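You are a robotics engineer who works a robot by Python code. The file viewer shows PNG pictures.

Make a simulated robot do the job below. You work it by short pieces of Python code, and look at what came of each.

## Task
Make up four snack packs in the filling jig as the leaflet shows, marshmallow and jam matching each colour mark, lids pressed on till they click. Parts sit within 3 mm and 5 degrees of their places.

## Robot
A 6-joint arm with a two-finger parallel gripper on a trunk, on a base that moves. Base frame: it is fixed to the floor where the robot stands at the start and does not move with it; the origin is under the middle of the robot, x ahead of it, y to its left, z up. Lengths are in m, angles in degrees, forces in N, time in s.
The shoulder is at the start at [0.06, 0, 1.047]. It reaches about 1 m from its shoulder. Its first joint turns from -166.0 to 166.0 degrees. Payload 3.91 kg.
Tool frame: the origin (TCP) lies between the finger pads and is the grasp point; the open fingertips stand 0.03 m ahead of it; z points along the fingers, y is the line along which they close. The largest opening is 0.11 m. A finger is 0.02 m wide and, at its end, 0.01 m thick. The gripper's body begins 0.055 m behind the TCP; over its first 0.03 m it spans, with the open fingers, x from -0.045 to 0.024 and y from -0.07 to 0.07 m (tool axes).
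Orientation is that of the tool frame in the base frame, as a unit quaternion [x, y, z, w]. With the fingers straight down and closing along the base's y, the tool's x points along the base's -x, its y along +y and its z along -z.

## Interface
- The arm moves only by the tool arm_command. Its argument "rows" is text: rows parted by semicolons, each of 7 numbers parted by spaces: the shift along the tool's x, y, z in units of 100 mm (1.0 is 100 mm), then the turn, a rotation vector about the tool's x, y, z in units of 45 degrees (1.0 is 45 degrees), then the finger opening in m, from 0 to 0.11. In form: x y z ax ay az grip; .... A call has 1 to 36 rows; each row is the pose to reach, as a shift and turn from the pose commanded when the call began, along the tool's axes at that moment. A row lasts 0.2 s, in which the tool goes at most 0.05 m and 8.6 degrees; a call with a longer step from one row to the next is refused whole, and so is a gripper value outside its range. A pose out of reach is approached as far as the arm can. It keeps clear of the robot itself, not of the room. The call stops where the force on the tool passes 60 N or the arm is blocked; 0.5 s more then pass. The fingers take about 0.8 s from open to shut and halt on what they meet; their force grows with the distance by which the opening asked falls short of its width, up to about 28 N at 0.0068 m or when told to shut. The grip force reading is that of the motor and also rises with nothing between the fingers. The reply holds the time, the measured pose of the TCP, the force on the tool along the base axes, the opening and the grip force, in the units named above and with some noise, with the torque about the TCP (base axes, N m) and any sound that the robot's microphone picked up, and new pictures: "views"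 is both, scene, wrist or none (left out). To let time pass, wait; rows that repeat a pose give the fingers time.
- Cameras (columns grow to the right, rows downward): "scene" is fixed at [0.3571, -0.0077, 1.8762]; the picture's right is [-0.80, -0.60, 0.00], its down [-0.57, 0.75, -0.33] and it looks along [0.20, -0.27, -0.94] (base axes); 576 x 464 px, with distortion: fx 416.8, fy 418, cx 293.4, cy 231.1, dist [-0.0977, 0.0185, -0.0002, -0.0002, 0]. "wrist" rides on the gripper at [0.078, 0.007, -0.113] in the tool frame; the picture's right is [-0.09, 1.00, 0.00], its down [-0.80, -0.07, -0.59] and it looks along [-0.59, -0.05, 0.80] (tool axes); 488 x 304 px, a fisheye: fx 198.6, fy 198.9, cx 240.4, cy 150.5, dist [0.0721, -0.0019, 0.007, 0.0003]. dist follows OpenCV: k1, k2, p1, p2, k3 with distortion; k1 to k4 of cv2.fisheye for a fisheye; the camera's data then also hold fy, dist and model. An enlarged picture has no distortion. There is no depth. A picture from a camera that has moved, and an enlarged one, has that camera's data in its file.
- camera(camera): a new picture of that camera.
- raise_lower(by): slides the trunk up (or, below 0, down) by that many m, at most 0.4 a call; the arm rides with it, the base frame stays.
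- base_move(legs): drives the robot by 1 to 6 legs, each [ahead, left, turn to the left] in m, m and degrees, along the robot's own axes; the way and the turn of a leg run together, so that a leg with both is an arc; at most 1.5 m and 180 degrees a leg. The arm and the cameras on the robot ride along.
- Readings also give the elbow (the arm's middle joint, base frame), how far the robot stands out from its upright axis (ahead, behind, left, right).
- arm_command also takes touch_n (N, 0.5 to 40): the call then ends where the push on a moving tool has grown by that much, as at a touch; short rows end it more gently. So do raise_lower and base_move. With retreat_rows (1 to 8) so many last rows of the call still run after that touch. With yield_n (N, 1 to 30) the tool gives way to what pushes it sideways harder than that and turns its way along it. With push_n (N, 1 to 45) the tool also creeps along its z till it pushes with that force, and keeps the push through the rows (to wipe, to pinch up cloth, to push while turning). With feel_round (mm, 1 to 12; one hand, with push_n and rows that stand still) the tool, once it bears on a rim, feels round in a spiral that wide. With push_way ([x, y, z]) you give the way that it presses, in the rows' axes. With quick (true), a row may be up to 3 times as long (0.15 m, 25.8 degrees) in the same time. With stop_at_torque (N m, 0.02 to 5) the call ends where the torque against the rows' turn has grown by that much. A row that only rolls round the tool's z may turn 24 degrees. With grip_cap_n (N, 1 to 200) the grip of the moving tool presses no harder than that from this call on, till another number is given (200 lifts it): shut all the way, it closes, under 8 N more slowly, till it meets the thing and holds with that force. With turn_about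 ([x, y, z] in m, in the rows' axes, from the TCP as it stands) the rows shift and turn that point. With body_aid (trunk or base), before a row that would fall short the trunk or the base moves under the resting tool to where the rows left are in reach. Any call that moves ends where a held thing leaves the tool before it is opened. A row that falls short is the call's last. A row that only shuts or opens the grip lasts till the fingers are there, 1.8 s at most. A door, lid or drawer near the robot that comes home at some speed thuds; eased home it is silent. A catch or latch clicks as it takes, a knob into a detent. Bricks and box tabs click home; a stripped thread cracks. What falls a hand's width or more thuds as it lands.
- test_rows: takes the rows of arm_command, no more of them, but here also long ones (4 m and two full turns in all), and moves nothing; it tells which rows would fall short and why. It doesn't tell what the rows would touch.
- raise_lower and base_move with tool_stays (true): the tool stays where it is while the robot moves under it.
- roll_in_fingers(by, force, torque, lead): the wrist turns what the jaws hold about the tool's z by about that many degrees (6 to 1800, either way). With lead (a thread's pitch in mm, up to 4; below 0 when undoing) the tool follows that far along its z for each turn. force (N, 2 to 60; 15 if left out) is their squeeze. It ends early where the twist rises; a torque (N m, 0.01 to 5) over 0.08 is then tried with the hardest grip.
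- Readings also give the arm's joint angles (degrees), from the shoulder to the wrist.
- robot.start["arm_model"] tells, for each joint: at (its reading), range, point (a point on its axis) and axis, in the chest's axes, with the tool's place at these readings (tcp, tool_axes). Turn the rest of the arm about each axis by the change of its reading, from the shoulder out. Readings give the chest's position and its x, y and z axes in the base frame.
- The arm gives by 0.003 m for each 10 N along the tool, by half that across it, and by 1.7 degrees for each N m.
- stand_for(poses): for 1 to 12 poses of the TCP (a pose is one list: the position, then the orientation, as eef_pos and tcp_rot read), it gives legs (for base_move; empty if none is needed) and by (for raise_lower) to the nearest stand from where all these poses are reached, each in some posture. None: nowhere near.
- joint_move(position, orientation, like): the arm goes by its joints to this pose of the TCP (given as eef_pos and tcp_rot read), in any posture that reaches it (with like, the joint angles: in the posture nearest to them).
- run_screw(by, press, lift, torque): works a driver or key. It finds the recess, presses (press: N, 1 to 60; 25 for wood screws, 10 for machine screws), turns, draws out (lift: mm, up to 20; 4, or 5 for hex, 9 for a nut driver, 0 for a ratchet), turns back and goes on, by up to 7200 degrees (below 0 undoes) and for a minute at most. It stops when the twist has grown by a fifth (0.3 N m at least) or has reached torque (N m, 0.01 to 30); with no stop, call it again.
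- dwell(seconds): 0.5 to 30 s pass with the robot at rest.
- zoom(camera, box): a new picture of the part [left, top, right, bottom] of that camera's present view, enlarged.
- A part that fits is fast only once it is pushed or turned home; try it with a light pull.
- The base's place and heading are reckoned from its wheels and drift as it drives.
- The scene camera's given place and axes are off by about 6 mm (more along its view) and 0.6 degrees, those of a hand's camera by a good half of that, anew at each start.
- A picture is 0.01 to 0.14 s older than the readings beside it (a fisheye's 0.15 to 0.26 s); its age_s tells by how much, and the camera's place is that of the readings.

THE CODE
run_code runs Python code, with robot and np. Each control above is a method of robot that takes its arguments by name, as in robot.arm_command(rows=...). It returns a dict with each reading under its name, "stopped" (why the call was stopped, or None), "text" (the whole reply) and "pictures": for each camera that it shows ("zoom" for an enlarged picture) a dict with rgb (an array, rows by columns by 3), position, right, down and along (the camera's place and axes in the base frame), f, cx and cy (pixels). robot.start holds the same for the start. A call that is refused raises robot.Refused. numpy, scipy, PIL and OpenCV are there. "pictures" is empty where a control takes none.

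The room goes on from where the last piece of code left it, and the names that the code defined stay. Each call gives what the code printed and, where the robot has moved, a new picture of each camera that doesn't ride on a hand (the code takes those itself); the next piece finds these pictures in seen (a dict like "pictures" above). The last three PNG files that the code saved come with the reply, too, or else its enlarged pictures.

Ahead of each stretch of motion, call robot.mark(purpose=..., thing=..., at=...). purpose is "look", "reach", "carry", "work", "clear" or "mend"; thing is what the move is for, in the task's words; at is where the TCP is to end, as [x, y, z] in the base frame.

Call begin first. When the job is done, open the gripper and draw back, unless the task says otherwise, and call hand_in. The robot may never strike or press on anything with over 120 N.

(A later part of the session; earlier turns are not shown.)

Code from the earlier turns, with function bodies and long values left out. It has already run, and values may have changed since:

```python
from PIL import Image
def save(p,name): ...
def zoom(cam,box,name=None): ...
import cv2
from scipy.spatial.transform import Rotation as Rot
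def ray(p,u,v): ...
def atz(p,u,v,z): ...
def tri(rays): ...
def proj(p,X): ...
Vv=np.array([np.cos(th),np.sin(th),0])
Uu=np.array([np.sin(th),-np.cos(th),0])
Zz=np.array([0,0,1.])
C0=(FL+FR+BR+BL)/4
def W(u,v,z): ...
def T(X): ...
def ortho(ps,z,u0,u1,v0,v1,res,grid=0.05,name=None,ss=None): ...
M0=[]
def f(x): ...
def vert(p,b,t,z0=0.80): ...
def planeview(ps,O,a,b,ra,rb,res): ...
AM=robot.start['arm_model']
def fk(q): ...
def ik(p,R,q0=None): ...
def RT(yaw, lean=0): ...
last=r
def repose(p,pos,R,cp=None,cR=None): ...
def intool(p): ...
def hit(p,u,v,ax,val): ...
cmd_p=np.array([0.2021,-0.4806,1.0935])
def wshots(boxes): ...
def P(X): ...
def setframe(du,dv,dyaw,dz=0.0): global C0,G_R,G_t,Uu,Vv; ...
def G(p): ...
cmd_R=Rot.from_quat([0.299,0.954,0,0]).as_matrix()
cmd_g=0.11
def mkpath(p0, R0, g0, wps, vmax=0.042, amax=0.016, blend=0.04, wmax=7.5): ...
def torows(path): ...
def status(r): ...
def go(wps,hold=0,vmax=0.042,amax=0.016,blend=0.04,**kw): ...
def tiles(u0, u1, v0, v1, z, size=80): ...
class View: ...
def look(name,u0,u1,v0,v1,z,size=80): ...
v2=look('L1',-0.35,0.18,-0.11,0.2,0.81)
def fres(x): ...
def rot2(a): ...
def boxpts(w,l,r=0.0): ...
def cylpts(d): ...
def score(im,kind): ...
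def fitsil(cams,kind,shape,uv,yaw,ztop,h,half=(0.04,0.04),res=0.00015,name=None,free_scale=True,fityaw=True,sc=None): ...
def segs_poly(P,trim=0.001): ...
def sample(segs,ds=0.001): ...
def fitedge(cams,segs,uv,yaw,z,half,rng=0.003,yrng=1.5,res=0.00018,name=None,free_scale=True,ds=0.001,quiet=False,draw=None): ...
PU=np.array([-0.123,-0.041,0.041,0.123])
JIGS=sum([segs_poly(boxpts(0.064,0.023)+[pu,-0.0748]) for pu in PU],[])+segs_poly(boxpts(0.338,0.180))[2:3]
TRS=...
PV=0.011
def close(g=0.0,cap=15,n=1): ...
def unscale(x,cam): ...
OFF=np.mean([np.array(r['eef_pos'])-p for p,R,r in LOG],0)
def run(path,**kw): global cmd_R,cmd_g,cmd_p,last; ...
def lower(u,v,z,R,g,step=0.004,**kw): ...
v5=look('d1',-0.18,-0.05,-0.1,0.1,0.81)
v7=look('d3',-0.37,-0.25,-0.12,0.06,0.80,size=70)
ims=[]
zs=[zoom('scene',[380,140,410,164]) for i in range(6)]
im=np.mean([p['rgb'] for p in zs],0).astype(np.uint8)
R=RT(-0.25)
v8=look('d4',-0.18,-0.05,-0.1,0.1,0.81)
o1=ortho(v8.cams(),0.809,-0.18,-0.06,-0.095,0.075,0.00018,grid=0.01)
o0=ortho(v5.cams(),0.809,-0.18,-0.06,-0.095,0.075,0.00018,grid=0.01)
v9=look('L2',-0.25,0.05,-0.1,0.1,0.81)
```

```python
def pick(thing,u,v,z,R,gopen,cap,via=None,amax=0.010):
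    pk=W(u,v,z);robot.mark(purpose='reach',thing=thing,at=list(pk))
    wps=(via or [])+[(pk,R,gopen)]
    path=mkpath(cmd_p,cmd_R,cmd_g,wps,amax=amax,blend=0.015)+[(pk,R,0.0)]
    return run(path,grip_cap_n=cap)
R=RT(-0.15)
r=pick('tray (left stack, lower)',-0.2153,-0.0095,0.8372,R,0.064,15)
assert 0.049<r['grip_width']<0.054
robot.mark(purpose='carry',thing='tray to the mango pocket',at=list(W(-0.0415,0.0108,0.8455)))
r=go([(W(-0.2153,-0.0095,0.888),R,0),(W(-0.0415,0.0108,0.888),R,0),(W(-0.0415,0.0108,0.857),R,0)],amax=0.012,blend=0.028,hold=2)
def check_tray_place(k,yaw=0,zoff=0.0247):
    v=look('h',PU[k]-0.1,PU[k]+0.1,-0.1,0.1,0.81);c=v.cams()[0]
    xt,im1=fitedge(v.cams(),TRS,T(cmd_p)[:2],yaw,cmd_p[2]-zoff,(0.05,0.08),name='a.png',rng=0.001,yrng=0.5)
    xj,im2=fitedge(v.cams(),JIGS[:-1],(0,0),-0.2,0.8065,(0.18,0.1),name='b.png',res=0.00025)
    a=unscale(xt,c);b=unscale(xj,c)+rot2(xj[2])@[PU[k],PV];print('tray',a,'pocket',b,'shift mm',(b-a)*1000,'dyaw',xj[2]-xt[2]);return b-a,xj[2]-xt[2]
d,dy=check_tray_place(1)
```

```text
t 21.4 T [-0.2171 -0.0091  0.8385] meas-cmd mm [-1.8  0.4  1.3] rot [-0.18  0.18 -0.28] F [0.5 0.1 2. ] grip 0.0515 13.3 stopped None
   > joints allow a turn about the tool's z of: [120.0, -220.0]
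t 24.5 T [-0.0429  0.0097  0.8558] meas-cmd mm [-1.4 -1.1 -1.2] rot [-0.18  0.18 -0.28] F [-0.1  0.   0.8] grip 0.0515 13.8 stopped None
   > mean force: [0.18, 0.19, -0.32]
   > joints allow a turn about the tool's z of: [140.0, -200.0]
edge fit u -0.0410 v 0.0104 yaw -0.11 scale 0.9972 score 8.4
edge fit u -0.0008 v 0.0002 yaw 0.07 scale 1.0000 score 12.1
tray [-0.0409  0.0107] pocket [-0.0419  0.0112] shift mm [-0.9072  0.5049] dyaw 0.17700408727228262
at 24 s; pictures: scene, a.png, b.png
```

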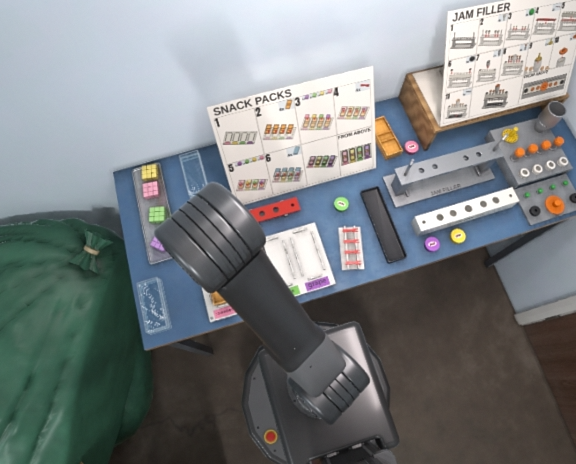

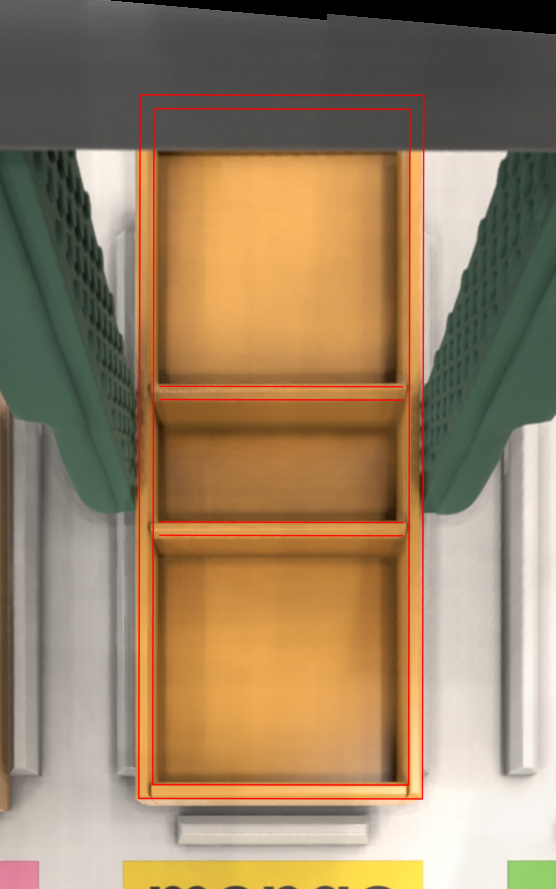

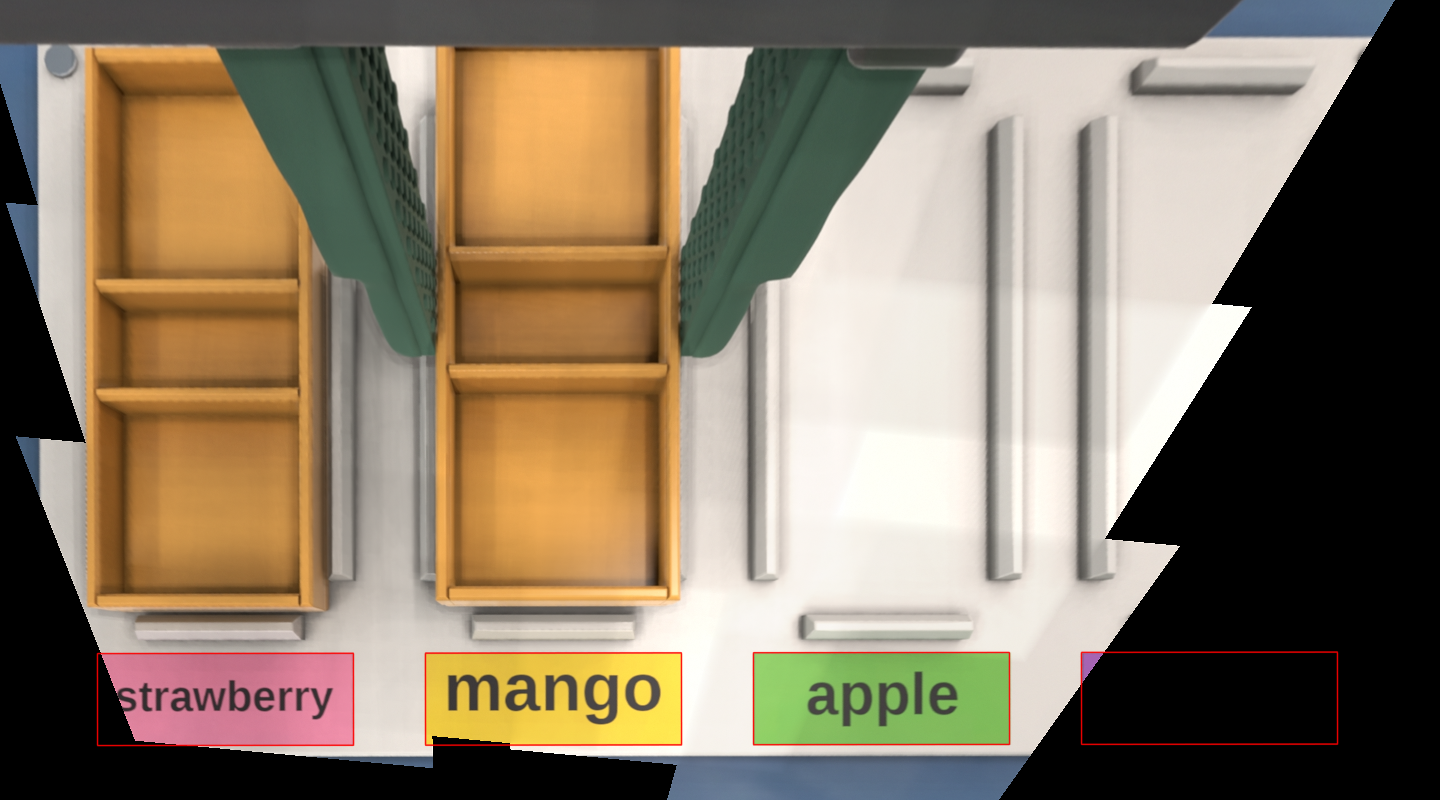

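```python
def setdown(u,v,z,R,gopen,fmax=7,amax=0.005):
    p0=T(cmd_p)
    r=go([(W(u,v,p0[2]-0.35*(p0[2]-z)),R,0),(W(u,v,z),R,0)],amax=amax,blend=0.003)
    if r['contact_force'][2]>fmax: print('HIGH FORCE');return r
    if gopen: r=run([(cmd_p,cmd_R,gopen)])
    return r
r=setdown(-0.0422,0.0112,0.8448,RT(0.0),0.064)
w=robot.camera(camera='wrist')['pictures']['wrist']
wide=zoom('wrist',[60,100,440,304],'a.png')
z1=zoom('wrist',[80,150,200,300],'b.png');z2=zoom('wrist',[310,140,440,290],'c.png')
```

```text
t 25.5 T [-0.0439  0.011   0.8455] meas-cmd mm [-1.7 -0.2  0.7] rot [-0.47 -0.03 -0.1 ] F [2.1 0.3 3.4] grip 0.0515 13.7 stopped None
   > joints allow a turn about the tool's z of: [140.0, -200.0]
t 26.5 T [-0.0439  0.0122  0.8448] meas-cmd mm [-1.7  1.   0. ] rot [-0.11 -0.03 -0.07] F [ 0.1 -0.4 -1.1] grip 0.0641 0.2 stopped None
   > mean force: [-0.66, -0.71, 2.24]
   > joints allow a turn about the tool's z of: [140.0, -200.0]
at 27 s; pictures: scene, a.png, b.png, c.png
```

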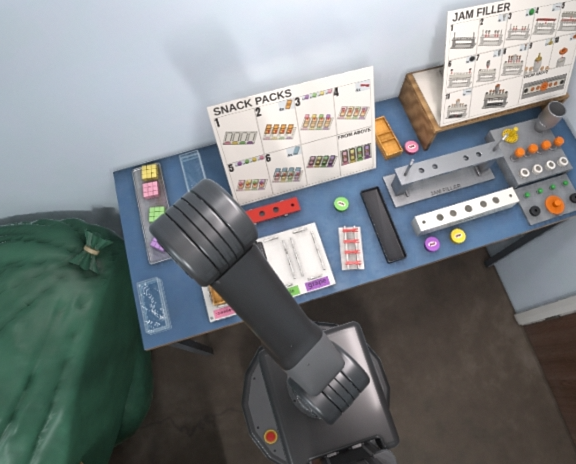

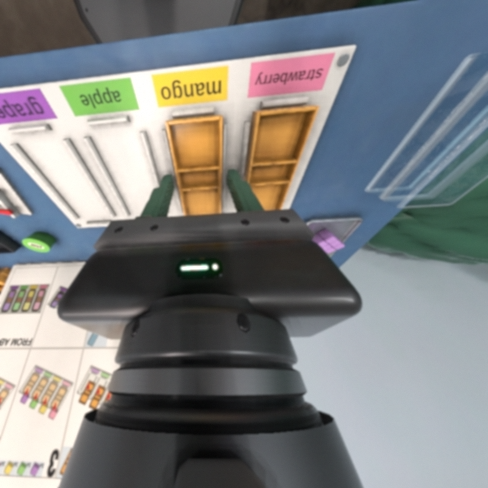

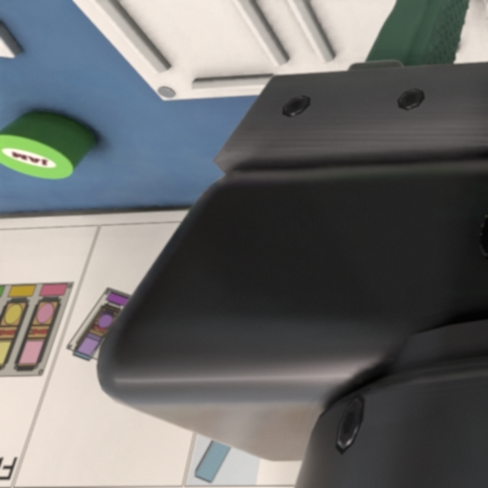

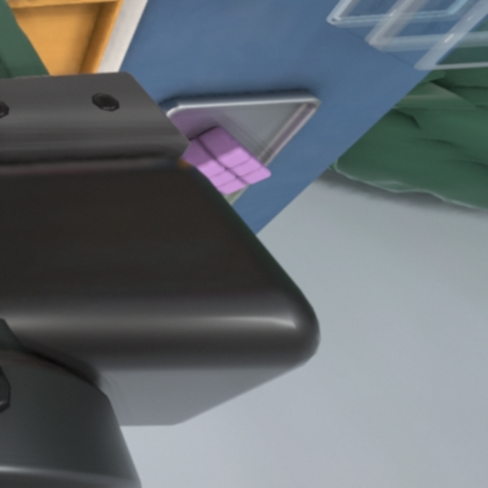

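```python
t1=intool(z1);t2=intool(z2);tw=intool(wide)
for c,q in [(t1,(272,76)),(t1,(214,162)),(t1,(100,375)),(t2,(130,72)),(t2,(188,142)),(t2,(318,335))]: print(hit(c,*q,0,0.024))
for q in [(117,355),(297,355),(110,380),(305,380),(85,420),(332,420),(58,487),(360,487)]:
    o,d=ray(tw,*q);n=np.cross(d,[0,0,1]);n/=np.linalg.norm(n);t=-(o[:2]@d[:2])/(d[:2]@d[:2]);print(q,'radius',round(abs(o@n),4),'z',round((o+t*d)[2],3))
print(T(last['chest position']),last['chest axes'])
```

```text
[ 0.024  -0.0535 -0.0562]
[ 0.024  -0.0532 -0.0744]
[ 0.024  -0.0492 -0.1002]
[ 0.024   0.0536 -0.0564]
[ 0.024   0.0533 -0.0739]
[ 0.024   0.0498 -0.1001]
(117, 355) radius 0.0314 z -0.109
(297, 355) radius 0.0318 z -0.109
(110, 380) radius 0.0312 z -0.114
(305, 380) radius 0.0313 z -0.114
(85, 420) radius 0.0343 z -0.12
(332, 420) radius 0.034 z -0.12
(58, 487) radius 0.035 z -0.127
(360, 487) radius 0.034 z -0.127
[ 0.0546 -0.3676  1.0462] [[0.8214, -0.5704, -0.0008], [0.5704, 0.8214, -0.0006], [0.001, 0.0, 1.0]]
at 27 s; pictures: none, as the robot has not moved
```

```python
def boxcloud(x,y,z,d=0.008):
    g=[np.linspace(a,b,max(2,int(abs(b-a)/d)+1)) for a,b in (x,y,z)]
    P=np.array(np.meshgrid(*g)).reshape(3,-1).T
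    on=np.zeros(len(P),bool)
    for i,(a,b) in enumerate((x,y,z)): on|=np.isclose(P[:,i],a)|np.isclose(P[:,i],b)
    return P[on]
def cylcloud(a,b,r,d=0.012):
    a=np.array(a,float);b=np.array(b,float);ax=(b-a)/np.linalg.norm(b-a);e1=np.cross(ax,[0.3,0.5,0.81]);e1/=np.linalg.norm(e1);e2=np.cross(ax,e1)
    an=np.linspace(0,2*np.pi,20,endpoint=False);ring=r*(np.outer(np.cos(an),e1)+np.outer(np.sin(an),e2))
    return np.vstack([a+(b-a)*t+ring for t in np.linspace(0,1,max(2,int(np.linalg.norm(b-a)/d)+1))])
HB={'body':boxcloud((-0.045,0.024),(-0.054,0.054),(-0.105,-0.055)),'neck':cylcloud([0,0,-0.105],[0,0,-0.2],0.04),
    'cam':np.vstack([boxcloud((0.068,0.105),(-0.011,0.019),(-0.142,-0.105)),boxcloud((0.03,0.08),(-0.005,0.013),(-0.16,-0.125))])}
def fingers(g):
    return np.vstack([np.vstack([boxcloud((-.01,.01),(s*g/2,s*(g/2+.010)),(0.003,0.03)),boxcloud((-.01,.012),(s*g/2,s*(g/2+.015)),(-0.06,0.003))]) for s in (-1,1)])
wr0=np.array(AM['point'][5]);lat0=np.array(AM['axis'][5]);fa0=np.array(AM['axis'][4])
FORE=np.vstack([cylcloud(wr0+lat0*0.02,wr0+lat0*0.105,0.041)]+[cylcloud(wr0+lat0*0.02-fa0*k,wr0+lat0*0.10-fa0*k,0.042) for k in (0.04,0.08,0.12)]+[cylcloud(wr0-fa0*0.13,wr0-fa0*0.35,0.06)])
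HOUS=cylcloud(wr0-lat0*0.052,wr0+lat0*0.02,0.044)
def fkT(q,upto):
    R=np.eye(3);t=np.zeros(3)
    for i in range(upto):
        ax=np.array(AM['axis'][i]);pt=np.array(AM['point'][i])
        if np.linalg.norm(ax)<.5: continue
        Ri=Rot.from_rotvec(ax/np.linalg.norm(ax)*np.radians(q[i]-AM['at'][i])).as_matrix();t=t+R@(pt-Ri@pt);R=R@Ri
    return R,t
CH_R=Rot.from_rotvec(Zz*np.radians(-34.8)).as_matrix();CH_p=np.array([0.2505,-0.0105,1.0466])-OFF
def Tn(X): D=X-C0;return np.c_[D@Uu,D@Vv,D[:,2]]
def sdbox(P,lo,hi):
    q=np.maximum(np.array(lo)-P,P-np.array(hi));return np.linalg.norm(np.maximum(q,0),axis=1)+np.minimum(q.max(1),0)
def board(P,u0,u1,v0,z0,L=0.302):
    s=(P[:,1]-v0)*0.5+(P[:,2]-z0)*0.866;n=-(P[:,1]-v0)*0.866+(P[:,2]-z0)*0.5
    return sdbox(np.c_[P[:,0],s,n],(u0,0,-0.008),(u1,L,0))
OBS={'board':lambda P:board(P,-0.026,0.392,0.198,0.802),'board2':lambda P:board(P,0.573,1.0,0.2204,0.907),
 'shelf':lambda P:sdbox(P,(0.554,0.212,0.79),(1,0.42,0.906)),'post':lambda P:sdbox(P,(0.428,0.118,0.8),(0.436,0.126,0.961)),
 'filler':lambda P:sdbox(P,(0.412,0.094,0.8),(0.75,0.150,0.881)),'wall':lambda P:0.418-P[:,1]}
def clearance(p,R,g,chest=None,full=False):
    chest=CH_p if chest is None else chest
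    q,e=ik(CH_R.T@(p-chest),CH_R.T@R,[30,60,0,50,0,60,0])
    parts={k:v@R.T+p for k,v in HB.items()};parts['fing']=fingers(g)@R.T+p
    for k,c,n in (('fore',FORE,5),('hous',HOUS,6)):
        A,t=fkT(q,n);parts[k]=(c@A.T+t)@CH_R.T+chest
    res=sorted((round(float(f(Tn(P)).min())*1000,1),a,b) for a,P in parts.items() for b,f in OBS.items())
    return res[:3],q.round(0),round(e,3)
def tcp_for(u,v,ztip,R): return W(u,v,ztip)-R[:,2]*0.03
ty=3.3
print('A grips');
for s_ in (-0.045,-0.02,0.0,0.02,0.045):
  for lean in (0,10,15,20,25):
    R=RT(ty,lean);print(s_,lean,*clearance(tcp_for(0.4505-s_*np.sin(np.radians(ty)),0.278+s_,0.808,R),R,0.064))
print('B grips')
for s_,g in ((-0.0025,0.04),(-0.039,0.06),(-0.062,0.016)):
  for lean in (0,4,8):
    R=RT(90+ty,lean);print(s_,lean,*clearance(tcp_for(0.4505-s_*np.sin(np.radians(ty)),0.278+s_,0.806,R),R,g))
```

```text
A grips
-0.045 0 [(4.3, 'cam', 'post'), (4.6, 'body', 'board'), (7.3, 'fore', 'board')] [ 30.  67.   0.  52.   0.  61. -34.] 0.0
-0.045 10 [(4.4, 'cam', 'post'), (5.5, 'body', 'board'), (14.0, 'fing', 'board')] [ 33.  64.   0.  58.   8.  50. -41.] 0.0
-0.045 15 [(4.2, 'cam', 'post'), (7.0, 'body', 'board'), (14.1, 'fing', 'board')] [ 34.  63.   0.  61.  13.  45. -45.] 0.0
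-0.045 20 [(4.5, 'cam', 'post'), (13.2, 'body', 'board'), (13.5, 'neck', 'post')] [ 35.  62.   0.  63.  19.  41. -52.] 0.0
-0.045 25 [(4.1, 'neck', 'post'), (6.7, 'cam', 'post'), (9.7, 'cam', 'filler')] [ 36.  61.   0.  65.  27.  37. -59.] 0.0
-0.02 0 [(-3.7, 'fore', 'board'), (4.1, 'body', 'board'), (12.4, 'fing', 'board')] [ 29.  69.   0.  46.   0.  64. -33.] 0.0
-0.02 10 [(4.3, 'cam', 'post'), (4.4, 'body', 'board'), (12.9, 'fing', 'board')] [ 31.  66.   0.  54.   7.  52. -39.] 0.0
-0.02 15 [(4.3, 'cam', 'post'), (4.8, 'body', 'board'), (13.2, 'fing', 'board')] [ 32.  64.   0.  57.  12.  47. -43.] 0.0
-0.02 20 [(4.2, 'cam', 'post'), (5.1, 'body', 'board'), (13.4, 'fing', 'board')] [ 34.  63.   0.  59.  18.  42. -49.] 0.0
-0.02 25 [(4.2, 'cam', 'post'), (5.0, 'cam', 'filler'), (5.5, 'body', 'board')] [ 35.  63.   0.  62.  25.  38. -56.] 0.0
0.0 0 [(-2.0, 'fore', 'board'), (4.0, 'body', 'board'), (12.3, 'fing', 'board')] [ 28.  72.   0.  42.   0.  67. -32.] 0.0
0.0 10 [(3.2, 'fore', 'board'), (3.9, 'body', 'board'), (12.5, 'fing', 'board')] [ 30.  68.   0.  50.   7.  55. -37.] 0.0
0.0 15 [(4.0, 'body', 'board'), (6.5, 'cam', 'post'), (12.4, 'fing', 'board')] [ 31.  66.   0.  53.  11.  49. -41.] 0.0
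0.0 20 [(4.2, 'cam', 'post'), (4.3, 'body', 'board'), (12.6, 'fing', 'board')] [ 32.  65.   0.  56.  17.  44. -47.] 0.0
0.0 25 [(4.2, 'cam', 'post'), (4.7, 'body', 'board'), (5.0, 'cam', 'filler')] [ 34.  64.   0.  58.  24.  40. -53.] 0.0
0.02 0 [(-3.8, 'fore', 'board'), (3.8, 'body', 'board'), (17.4, 'neck', 'board')] [ 28.  74.   0.  36.   0.  70. -31.] 0.0
0.02 10 [(-3.9, 'fore', 'board'), (3.8, 'body', 'board'), (13.5, 'fing', 'board')] [ 29.  69.   0.  46.   7.  57. -36.] 0.0
0.02 15 [(1.9, 'fore', 'board'), (3.9, 'body', 'board'), (12.5, 'fing', 'board')] [ 30.  68.   0.  49.  11.  51. -40.] 0.0
0.02 20 [(3.7, 'body', 'board'), (12.8, 'fing', 'board'), (14.1, 'cam', 'post')] [ 31.  67.   0.  52.  16.  46. -45.] 0.0
0.02 25 [(4.2, 'body', 'board'), (5.0, 'cam', 'filler'), (5.2, 'cam', 'post')] [ 33.  66.   0.  55.  22.  41. -51.] 0.0
0.045 0 [(-3.9, 'fore', 'board'), (7.2, 'body', 'board'), (11.1, 'fore', 'wall')] [ 27.  77.   0.  29.   0.  74. -30.] 0.0
0.045 10 [(-2.3, 'fore', 'board'), (4.2, 'body', 'board'), (17.6, 'neck', 'board')] [ 28.  72.   0.  40.   6.  60. -34.] 0.0
0.045 15 [(-2.8, 'fore', 'board'), (3.9, 'body', 'board'), (18.1, 'neck', 'board')] [ 29.  70.   0.  44.  10.  54. -38.] 0.0
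0.045 20 [(-3.7, 'fore', 'board'), (4.1, 'body', 'board'), (18.6, 'neck', 'board')] [ 30.  69.   0.  47.  15.  48. -42.] 0.0
0.045 25 [(3.8, 'body', 'board'), (8.4, 'fore', 'board'), (18.6, 'fing', 'board')] [ 31.  68.   0.  51.  21.  43. -48.] 0.0
B grips
-0.0025 0 [(-3.3, 'fore', 'board'), (13.0, 'body', 'board'), (16.4, 'cam', 'board2')] [  28.   71.    0.   42.    0.   67. -122.] 0.0
-0.0025 4 [(-2.8, 'fore', 'board'), (4.7, 'cam', 'board2'), (20.5, 'body', 'board')] [  30.   73.    0.   38.    4.   71. -124.] 0.0
-0.0025 8 [(-1.4, 'fore', 'board'), (2.3, 'cam', 'board2'), (19.1, 'cam', 'shelf')] [  31.   74.    0.   35.    7.   76. -126.] 0.0
-0.039 0 [(1.4, 'fore', 'board'), (12.9, 'body', 'board'), (15.3, 'cam', 'board2')] [  30.   68.    0.   50.    0.   62. -124.] 0.0
-0.039 4 [(2.8, 'fore', 'board'), (4.3, 'cam', 'board2'), (20.7, 'body', 'board')] [  31.   69.    0.   47.    4.   66. -126.] 0.0
-0.039 8 [(-3.4, 'cam', 'board2'), (11.9, 'fore', 'board'), (19.1, 'cam', 'shelf')] [  32.   70.    0.   43.    7.   71. -128.] 0.0
-0.062 0 [(13.8, 'body', 'filler'), (14.0, 'body', 'board'), (15.9, 'cam', 'board2')] [  31.   66.    0.   55.    0.   59. -125.] 0.0
-0.062 4 [(5.9, 'cam', 'board2'), (15.8, 'body', 'filler'), (19.7, 'fore', 'board')] [  32.   67.    0.   52.    4.   64. -128.] 0.0
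-0.062 8 [(-2.8, 'cam', 'board2'), (15.3, 'body', 'filler'), (19.1, 'cam', 'shelf')] [  34.   68.    0.   48.    7.   68. -130.] 0.0
at 27 s; pictures: none, as the robot has not moved
```

```python
def checkpath(path,held=None):
    worst=[]
    for i,(p,R,g) in enumerate(path):
        c,q,e=clearance(p,R,max(g,0.003))
        m=c[0]
        if held is not None:
            P=Tn(held@R.T+p);h=min((round(float(f(P).min())*1000,1),'held',b) for b,f in OBS.items());m=min(m,h)
        worst.append((m,i,e))
    print('rows',len(path),'least clearance',sorted(worst)[:3],'max ik err',max(w[2] for w in worst))
Rg=RT(93.3)
wps=[(W(-0.0422,0.0112,0.90),RT(0),0.064,0.03),(W(0.25,0.07,1.03),RT(60),0.035,0.15),(W(0.454,0.214,1.03),Rg,0.02,0.05),(W(0.454,0.214,0.985),Rg,0.02)]
path=mkpath(cmd_p,cmd_R,cmd_g,wps);checkpath(path)
print(robot.test_rows(rows=torows(path))['text'])
robot.mark(purpose='reach',thing='tray (right stack, top)',at=list(W(0.454,0.214,0.85)))
r=run(path+[path[-1]]*2)
w=robot.camera(camera='wrist')['pictures']['wrist'];save(w,'a.png')
vR=look('R1',0.36,0.60,0.08,0.42,0.83,size=70)
o=ortho(vR.cams(),0.826,0.34,0.62,0.05,0.44,0.0004,name='b.png',grid=0.02)
```

```text
rows 18 least clearance [((55.7, 'fing', 'post'), 13, np.float64(0.0)), ((56.6, 'fing', 'post'), 14, np.float64(0.0)), ((62.3, 'body', 'board'), 17, np.float64(0.0))] max ik err 0.0
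every row is in reach
t 31.4 T [0.4538 0.2143 0.984 ] meas-cmd mm [-0.2  0.3 -1. ] rot [-0.05  0.41 -0.14] F [ 0.3 -0.1  0.1] grip 0.0204 0.1 stopped None
   > mean force: [0.07, 0.3, -0.23]
   > joints allow a turn about the tool's z of: [290.0, -40.0]
at 31 s; pictures: scene, a.png, b.png
```

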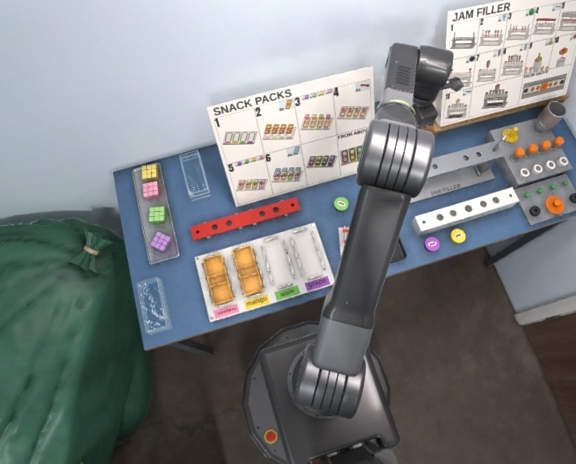

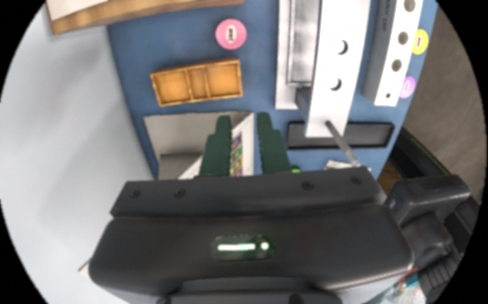

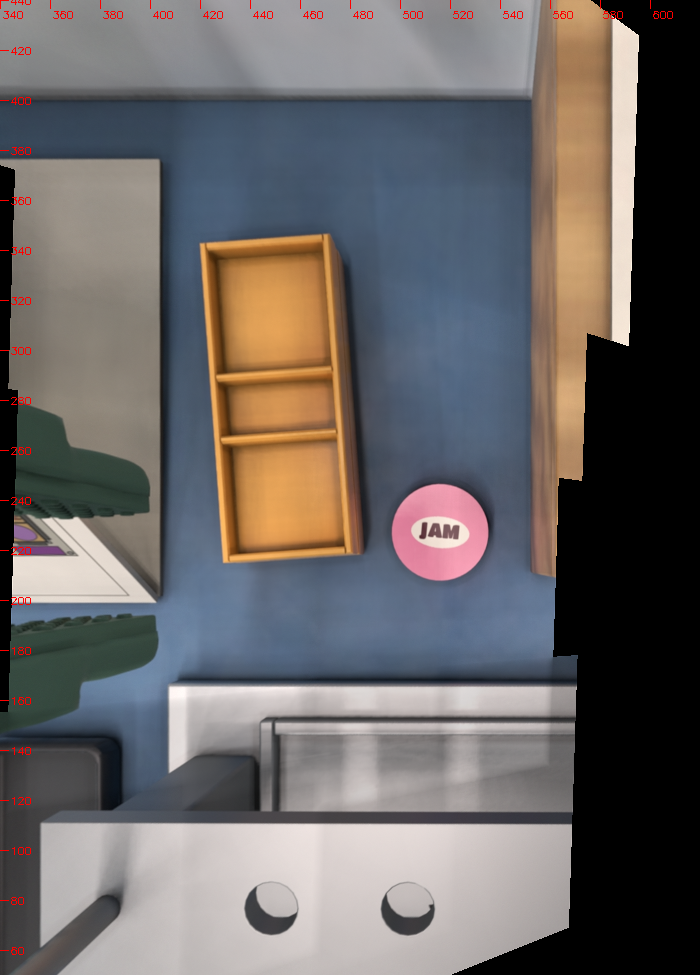

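```python
x,_=fitedge(vR.cams(),TRS,(0.4495,0.281),4.1,0.826,(0.05,0.08),name='a.png',yrng=0.5,rng=0.001)
c=vR.cams()[0];ctr=unscale(x,c);cz=T(c['position'])[2];print(ctr,'rim z',cz-(cz-0.826)/x[3])
g=ctr+rot2(x[2])@[0.002,-0.0622];print(g)
Rg=RT(90+x[2])
path=mkpath(cmd_p,cmd_R,cmd_g,[(W(g[0],g[1],0.88),Rg,0.02),(W(g[0],g[1],0.836),Rg,0.02)]);checkpath(path)
zz=zoom('scene',[345,30,475,135],'b.png')
```

```text
edge fit u 0.4500 v 0.2808 yaw 4.16 scale 1.0075 score 12.1
[0.4507 0.2803] rim z 0.8280333280317402
[0.4572 0.2184]
rows 6 least clearance [((12.2, 'cam', 'board2'), 5, np.float64(0.0)), ((13.6, 'cam', 'board2'), 4, np.float64(0.0)), ((16.3, 'body', 'board'), 3, np.float64(0.0))] max ik err 0.0
at 31 s; pictures: a.png, b.png
```

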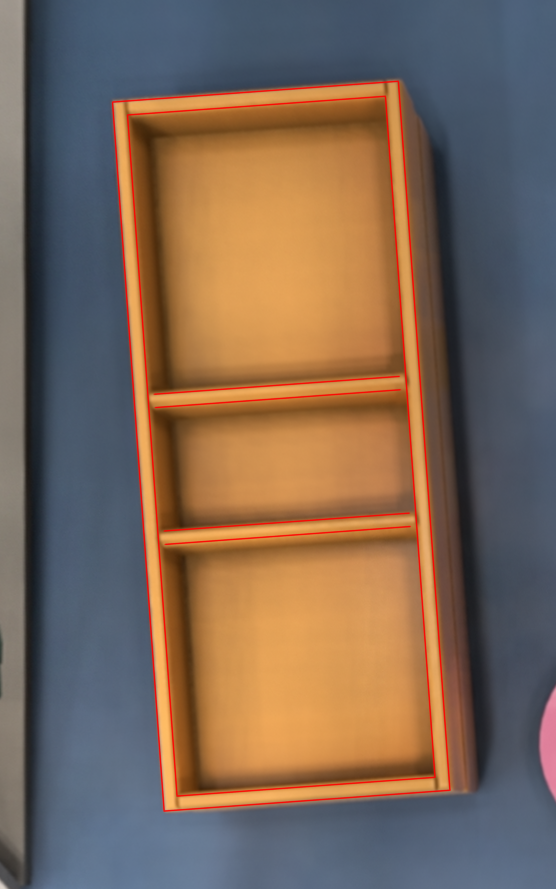

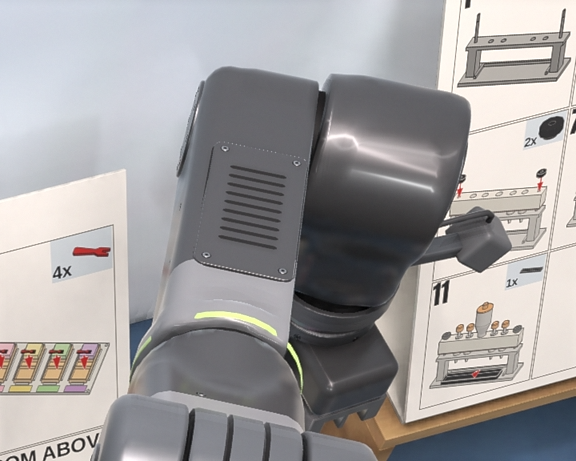

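```python
g=ctr+rot2(x[2])@[0.0,-0.0622]
r=go([(W(g[0],g[1],0.868),Rg,0.02)],amax=0.012,vmax=0.03,hold=2)
def tray_in_view(uv,yaw,z,name='a.png',rng=0.001):
    v=look('t',uv[0]-0.045,uv[0]+0.045,uv[1]-0.075,uv[1]+0.075,z);c=v.cams()[0];cz=T(c['position'])[2]
    x,_=fitedge(v.cams(),TRS,uv,yaw,z,(0.05,0.08),name=name,yrng=0.5,rng=rng)
    ctr=unscale(x,c);zr=cz-(cz-z)/x[3];print('tray centre',ctr,'yaw %.2f rim z %.4f'%(x[2],zr));return ctr,x[2],zr
ctr,yw,zr=tray_in_view(ctr,4.16,0.828)
zz=zoom('scene',[345,50,475,155],'b.png')
```

```text
t 33.3 T [0.4538 0.2196 0.8666] meas-cmd mm [-1.4  1.3 -1.4] rot [0.   0.   0.02] F [-0.5  0.2  0. ] grip 0.0204 0.1 stopped None
   > mean force: [0.28, 0.58, 0.19]
   > joints allow a turn about the tool's z of: [290.0, -40.0]
edge fit u 0.4504 v 0.2800 yaw 4.02 scale 0.9946 score 9.3
tray centre [0.4499 0.2803] yaw 4.02 rim z 0.8272
at 33 s; pictures: scene, a.png, b.png
```

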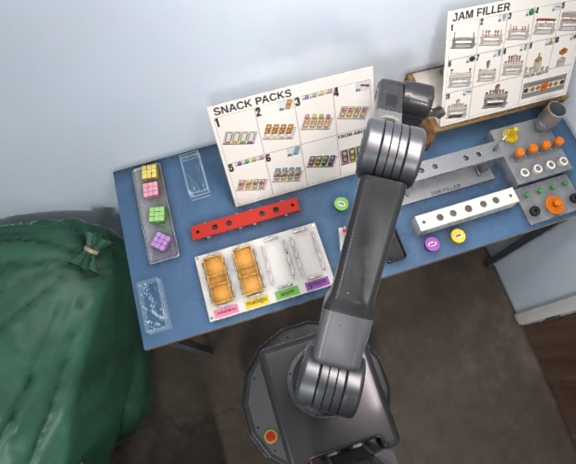

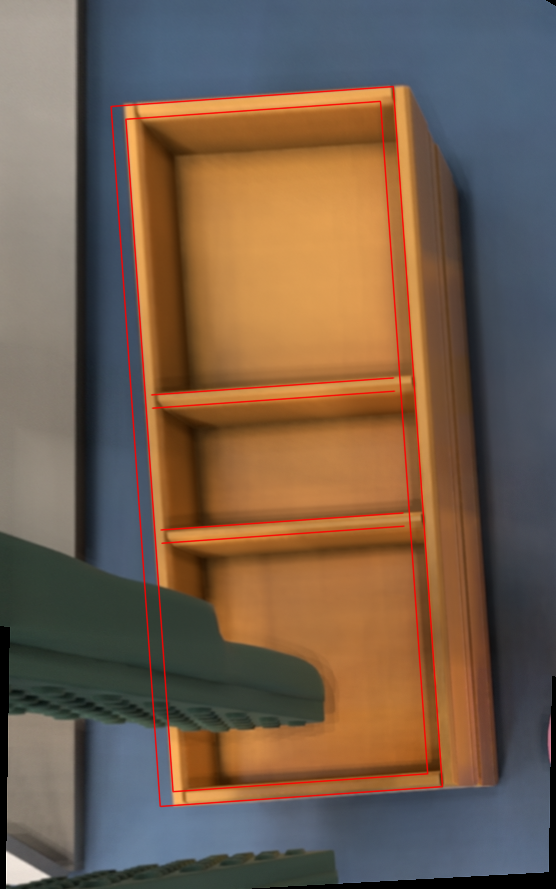

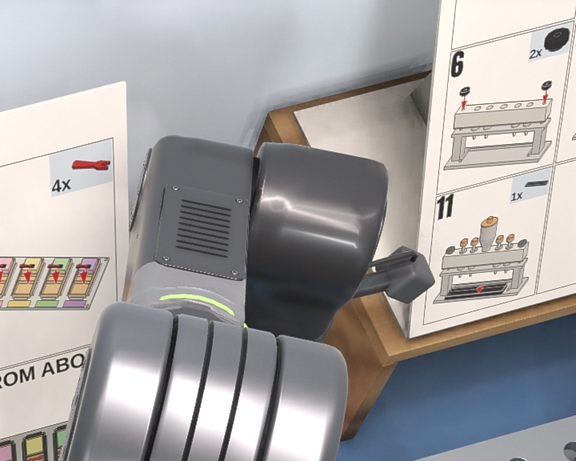

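```python
ctr,yw,zr=tray_in_view((0.4528,0.2803),4.1,0.828)
g=ctr+rot2(yw)@[0.0,-0.0622];Rg=RT(90+yw)
print(g,clearance(W(g[0],g[1],zr+0.024),Rg,0.02))
if abs(ctr[0]-0.4528)<0.001 and abs(zr-0.8275)<0.002:
    r=pick('tray (right stack, top)',g[0],g[1],zr+0.024,Rg,0.018,22,amax=0.006)
    print(r['wrist_torque'])
    c2,y2,z2_=tray_in_view(ctr,yw,zr,name='b.png')
```

```text
edge fit u 0.4527 v 0.2802 yaw 3.99 scale 0.9942 score 10.3
tray centre [0.4523 0.2805] yaw 3.99 rim z 0.8271
[0.4566 0.2185] ([(15.9, 'body', 'board'), (16.2, 'cam', 'board2'), (25.4, 'fore', 'board')], array([  31.,   65.,    0.,   54.,    0.,   61., -126.]), np.float64(0.0))
t 35.0 T [0.4554 0.219  0.8492] meas-cmd mm [-1.2  0.5 -1.9] rot [-0.36  0.05 -0.32] F [-1.2  0.1  0.8] grip 0.0018 28.1 stopped None
   > joints allow a turn about the tool's z of: [290.0, -40.0]
[0.03, -0.06, -0.02]
edge fit u 0.4522 v 0.2809 yaw 4.08 scale 1.0113 score 9.8
tray centre [0.4532 0.2802] yaw 4.08 rim z 0.8286
at 35 s; pictures: scene, a.png, b.png
```

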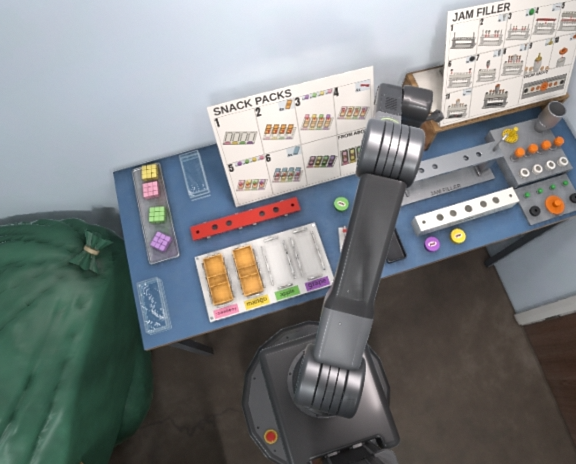

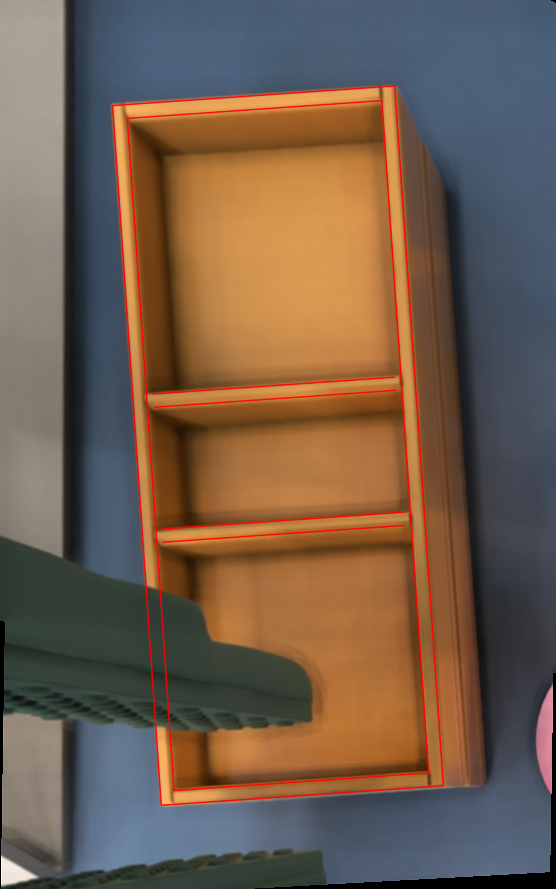

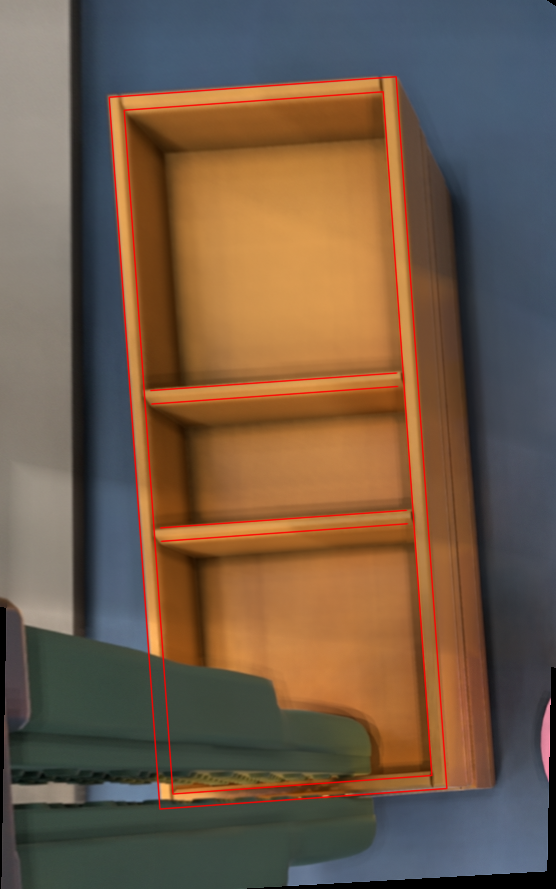

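```python
HT=boxcloud((-0.026,0.026),(-0.002,0.127),(0.023,0.037))
print((HT@cmd_R.T+cmd_p).mean(0)@np.c_[Uu,Vv]-C0@np.c_[Uu,Vv])
if T((HT@cmd_R.T+cmd_p).mean(0))[1]<g[1]: HT[:,1]*=-1
print(T((HT@cmd_R.T+cmd_p).mean(0)))
R=RT(90)
def carryR(k):
    p0=T(cmd_p);tu,tv=PU[k]-0.0006,PV-0.0622
    wps=[(W(p0[0],p0[1],1.03),cmd_R,0,0.045),(W(0.33,0.05,1.02),RT(91),0,0.10),(W(tu,tv,0.91),R,0,0.04),(W(tu,tv,0.858),R,0)]
    path=mkpath(cmd_p,cmd_R,0,wps,vmax=0.036,amax=0.010);checkpath(path,HT);return path+[path[-1]]*2
path=carryR(2)
```

```text
[0.4609 0.1561]
[0.4522 0.2808 0.8211]
rows 24 least clearance [((11.9, 'held', 'board'), 6, np.float64(0.0)), ((13.5, 'held', 'board'), 7, np.float64(0.0)), ((15.9, 'body', 'board'), 0, np.float64(0.0))] max ik err 0.0
at 35 s; pictures: none, as the robot has not moved
```

```python
def carryR(k):
    p0=T(cmd_p);tu,tv=PU[k]-0.0006,PV-0.0622
    wps=[(W(p0[0],p0[1],1.035),cmd_R,0,0.045),(W(0.385,0.06,1.035),RT(91),0,0.08),(W(tu,tv,0.91),R,0,0.04),(W(tu,tv,0.858),R,0)]
    path=mkpath(cmd_p,cmd_R,0,wps,vmax=0.036,amax=0.010);checkpath(path,HT);return path+[path[-1]]*2
path=carryR(2)
robot.mark(purpose='carry',thing='tray to the apple pocket',at=list(W(PU[2],PV-0.0622,0.845)))
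r=run(path)
v=look('h3',-0.08,0.16,-0.1,0.1,0.81);c=v.cams()[0]
xt,_=fitedge(v.cams(),TRS,(PU[2],PV),0,cmd_p[2]-0.023,(0.05,0.08),name='a.png',rng=0.002,yrng=1)
xj,_=fitedge(v.cams(),JIGS[:-1],(0,0),0,0.8065,(0.18,0.1),name='b.png',res=0.00025)
a=unscale(xt,c);b=unscale(xj,c)+rot2(xj[2])@[PU[2],PV];print('tray',a,'pocket',b,'shift mm',(b-a)*1000,'dyaw',xj[2]-xt[2],T(c['position']))
```

```text
rows 25 least clearance [((15.9, 'body', 'board'), 0, np.float64(0.0)), ((16.1, 'body', 'board'), 1, np.float64(0.0)), ((18.8, 'held', 'board'), 7, np.float64(0.0))] max ik err 0.0
t 41.3 T [ 0.0391 -0.0508  0.8581] meas-cmd mm [-1.3  0.4  0.1] rot [0.01 0.26 0.13] F [-0.1 -0.3 -0.2] grip 0.0018 27.7 stopped None
   > mean force: [-0.02, -0.04, -0.4]
   > joints allow a turn about the tool's z of: [240.0, -100.0]
edge fit u 0.0415 v 0.0107 yaw 0.01 scale 1.0015 score 9.4
edge fit u 0.0001 v -0.0007 yaw -0.26 scale 0.9993 score 8.9
tray [0.0416 0.0106] pocket [0.0411 0.0102] shift mm [-0.5332 -0.3647] dyaw -0.27176445647951913 [ 0.1199 -0.0553  0.972 ]
at 41 s; pictures: scene, a.png, b.png
```

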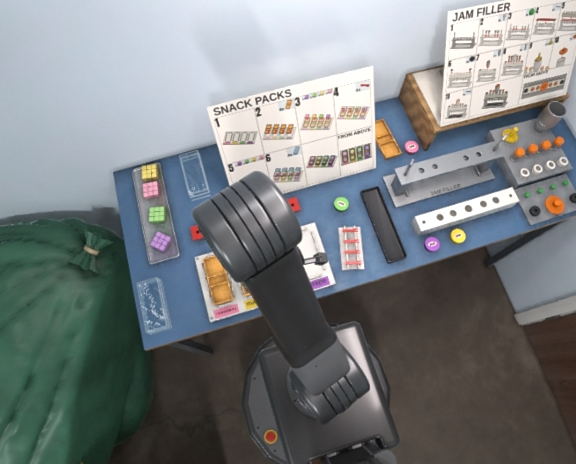

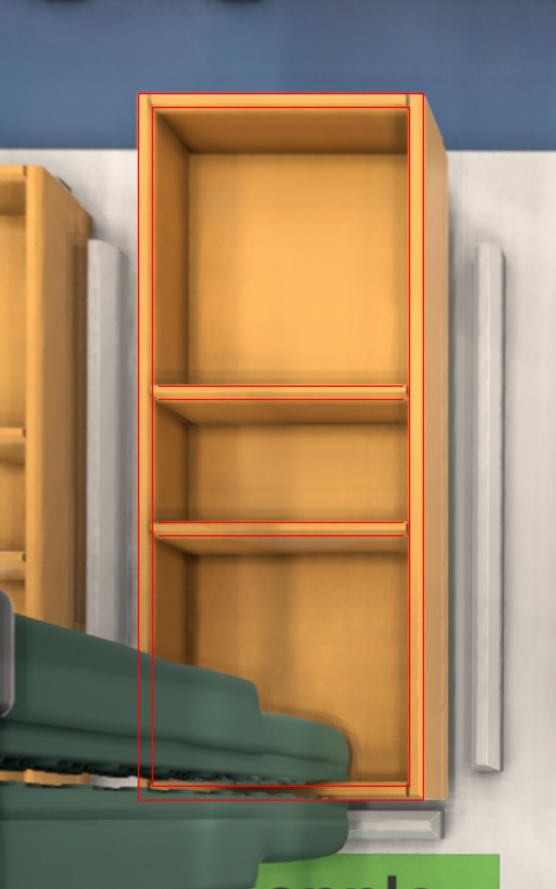

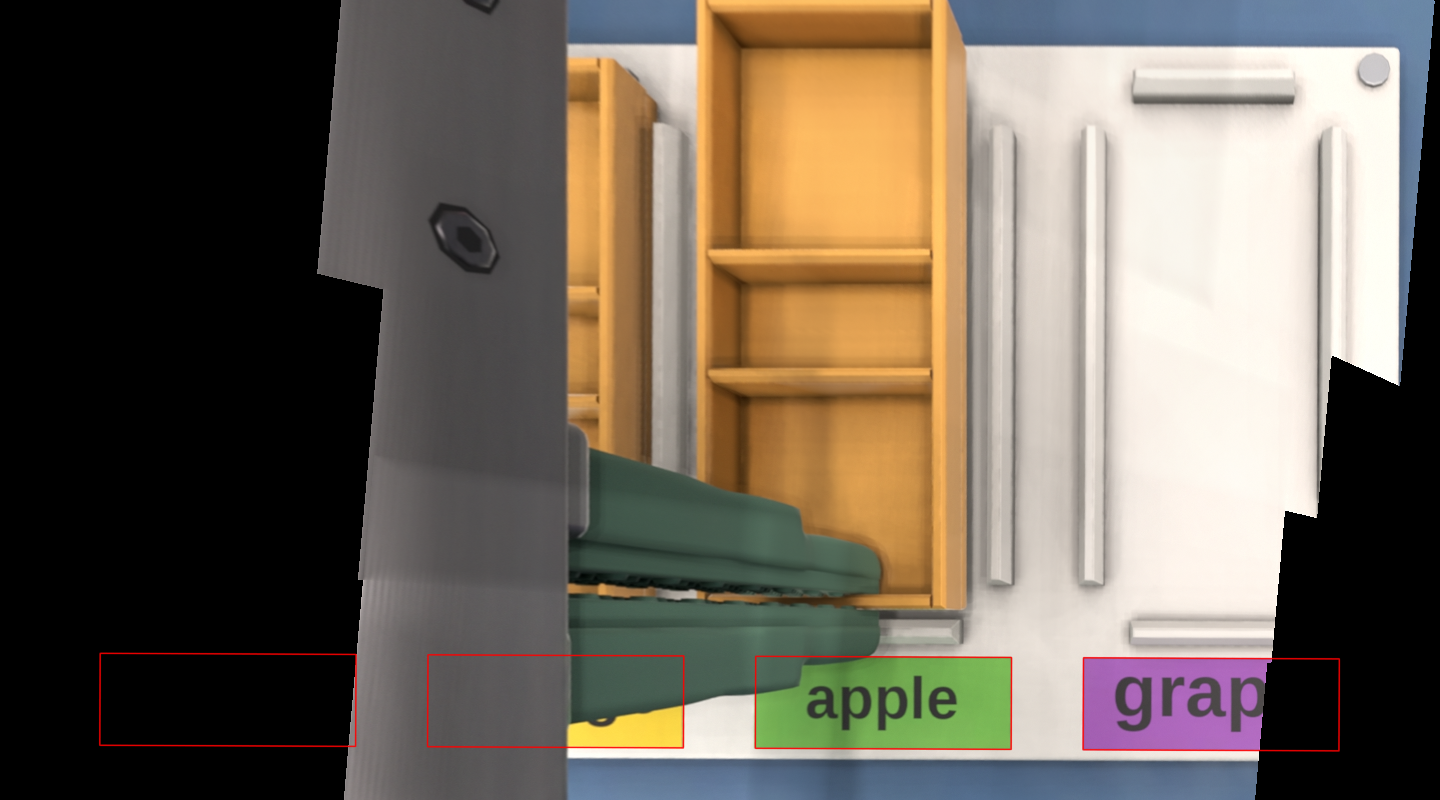

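```python
p0=T(cmd_p)
r=setdown(p0[0]-0.0008,p0[1]-0.0004,0.8430,RT(90-0.27),0.018)
print(r['wrist_torque'])
c2,y2,z2_=tray_in_view((PU[2],PV-0.0005),-0.2,0.821,name='a.png',rng=0.002)
```

```text
t 42.2 T [ 0.0366 -0.0521  0.843 ] meas-cmd mm [-3.  -0.5  0. ] rot [ 0.05  0.1  -0.11] F [-0.3 -0.8  0.9] grip 0.0018 28.0 stopped None
   > joints allow a turn about the tool's z of: [240.0, -100.0]
t 43.9 T [ 0.0365 -0.0499  0.8429] meas-cmd mm [-3.1  1.7 -0.1] rot [-0.05  0.15 -0.11] F [-0.1  0.9  0.4] grip 0.0181 0.1 stopped None
   > mean force: [-1.16, 0.22, 1.09]
   > joints allow a turn about the tool's z of: [240.0, -100.0]
[0.0, 0.0, 0.02]
edge fit u 0.0414 v 0.0087 yaw 0.00 scale 1.0049 score 9.6
tray centre [0.0418 0.0084] yaw 0.00 rim z 0.8217
at 44 s; pictures: scene, a.png
```

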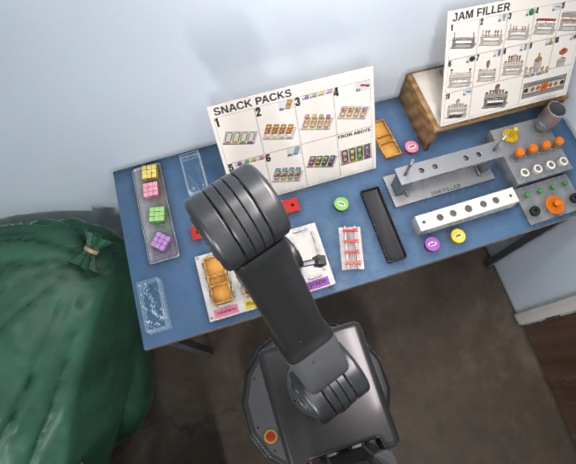

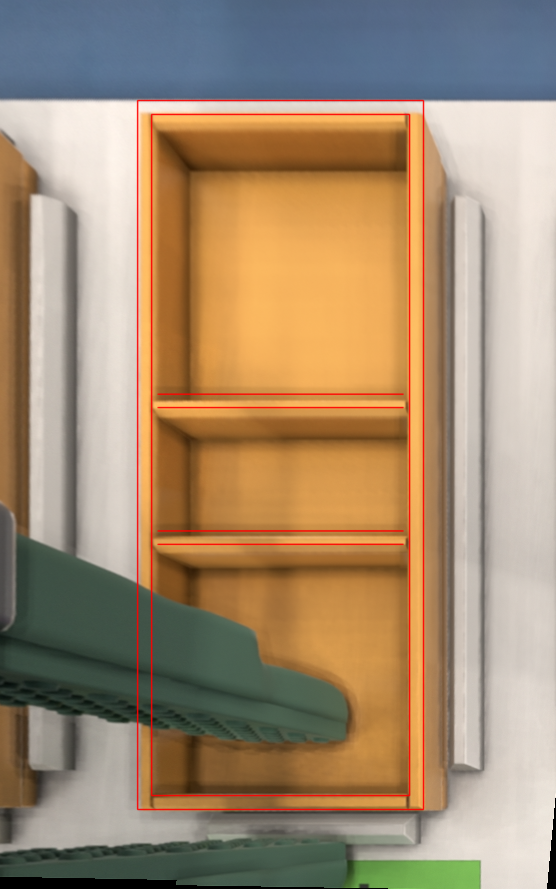

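```python
p0=T(cmd_p);Rg=RT(94)
wps=[(W(p0[0],p0[1],0.90),cmd_R,0.018,0.03),(W(0.33,0.07,1.03),RT(92),0.018,0.10),(W(0.4566,0.2185,1.03),Rg,0.018,0.05),(W(0.4566,0.2185,0.856),Rg,0.018)]
path=mkpath(cmd_p,cmd_R,cmd_g,wps,amax=0.013);checkpath(path)
robot.mark(purpose='reach',thing='tray (right stack, lower)',at=list(W(0.4566,0.2185,0.838)))
r=run(path+[path[-1]]*2)
ctr,yw,zr=tray_in_view((0.4525,0.2803),4.0,0.8145,rng=0.003)
sj=[G(zoom('scene',b)) for b in ([190,245,286,322],[250,220,346,297])]
o=ortho(sj,0.8205,-0.18,0.18,-0.1,0.1,0.0003,name='b.png',grid=0.02)
```

```text
rows 21 least clearance [((15.9, 'body', 'board'), 19, np.float64(0.0)), ((15.9, 'body', 'board'), 20, np.float64(0.0)), ((16.9, 'body', 'board'), 18, np.float64(0.0))] max ik err 0.0
t 49.1 T [0.4548 0.2182 0.8553] meas-cmd mm [-1.8 -0.3 -0.7] rot [ 0.15  0.05 -0.18] F [-0.2  0.2 -0.5] grip 0.0181 0.0 stopped None
   > mean force: [-0.17, -0.23, 0.06]
   > joints allow a turn about the tool's z of: [290.0, -40.0]
edge fit u 0.4517 v 0.2795 yaw 4.27 scale 0.9970 score 10.4
tray centre [0.4514 0.2797] yaw 4.27 rim z 0.8140
at 49 s; pictures: scene, a.png, b.png
```

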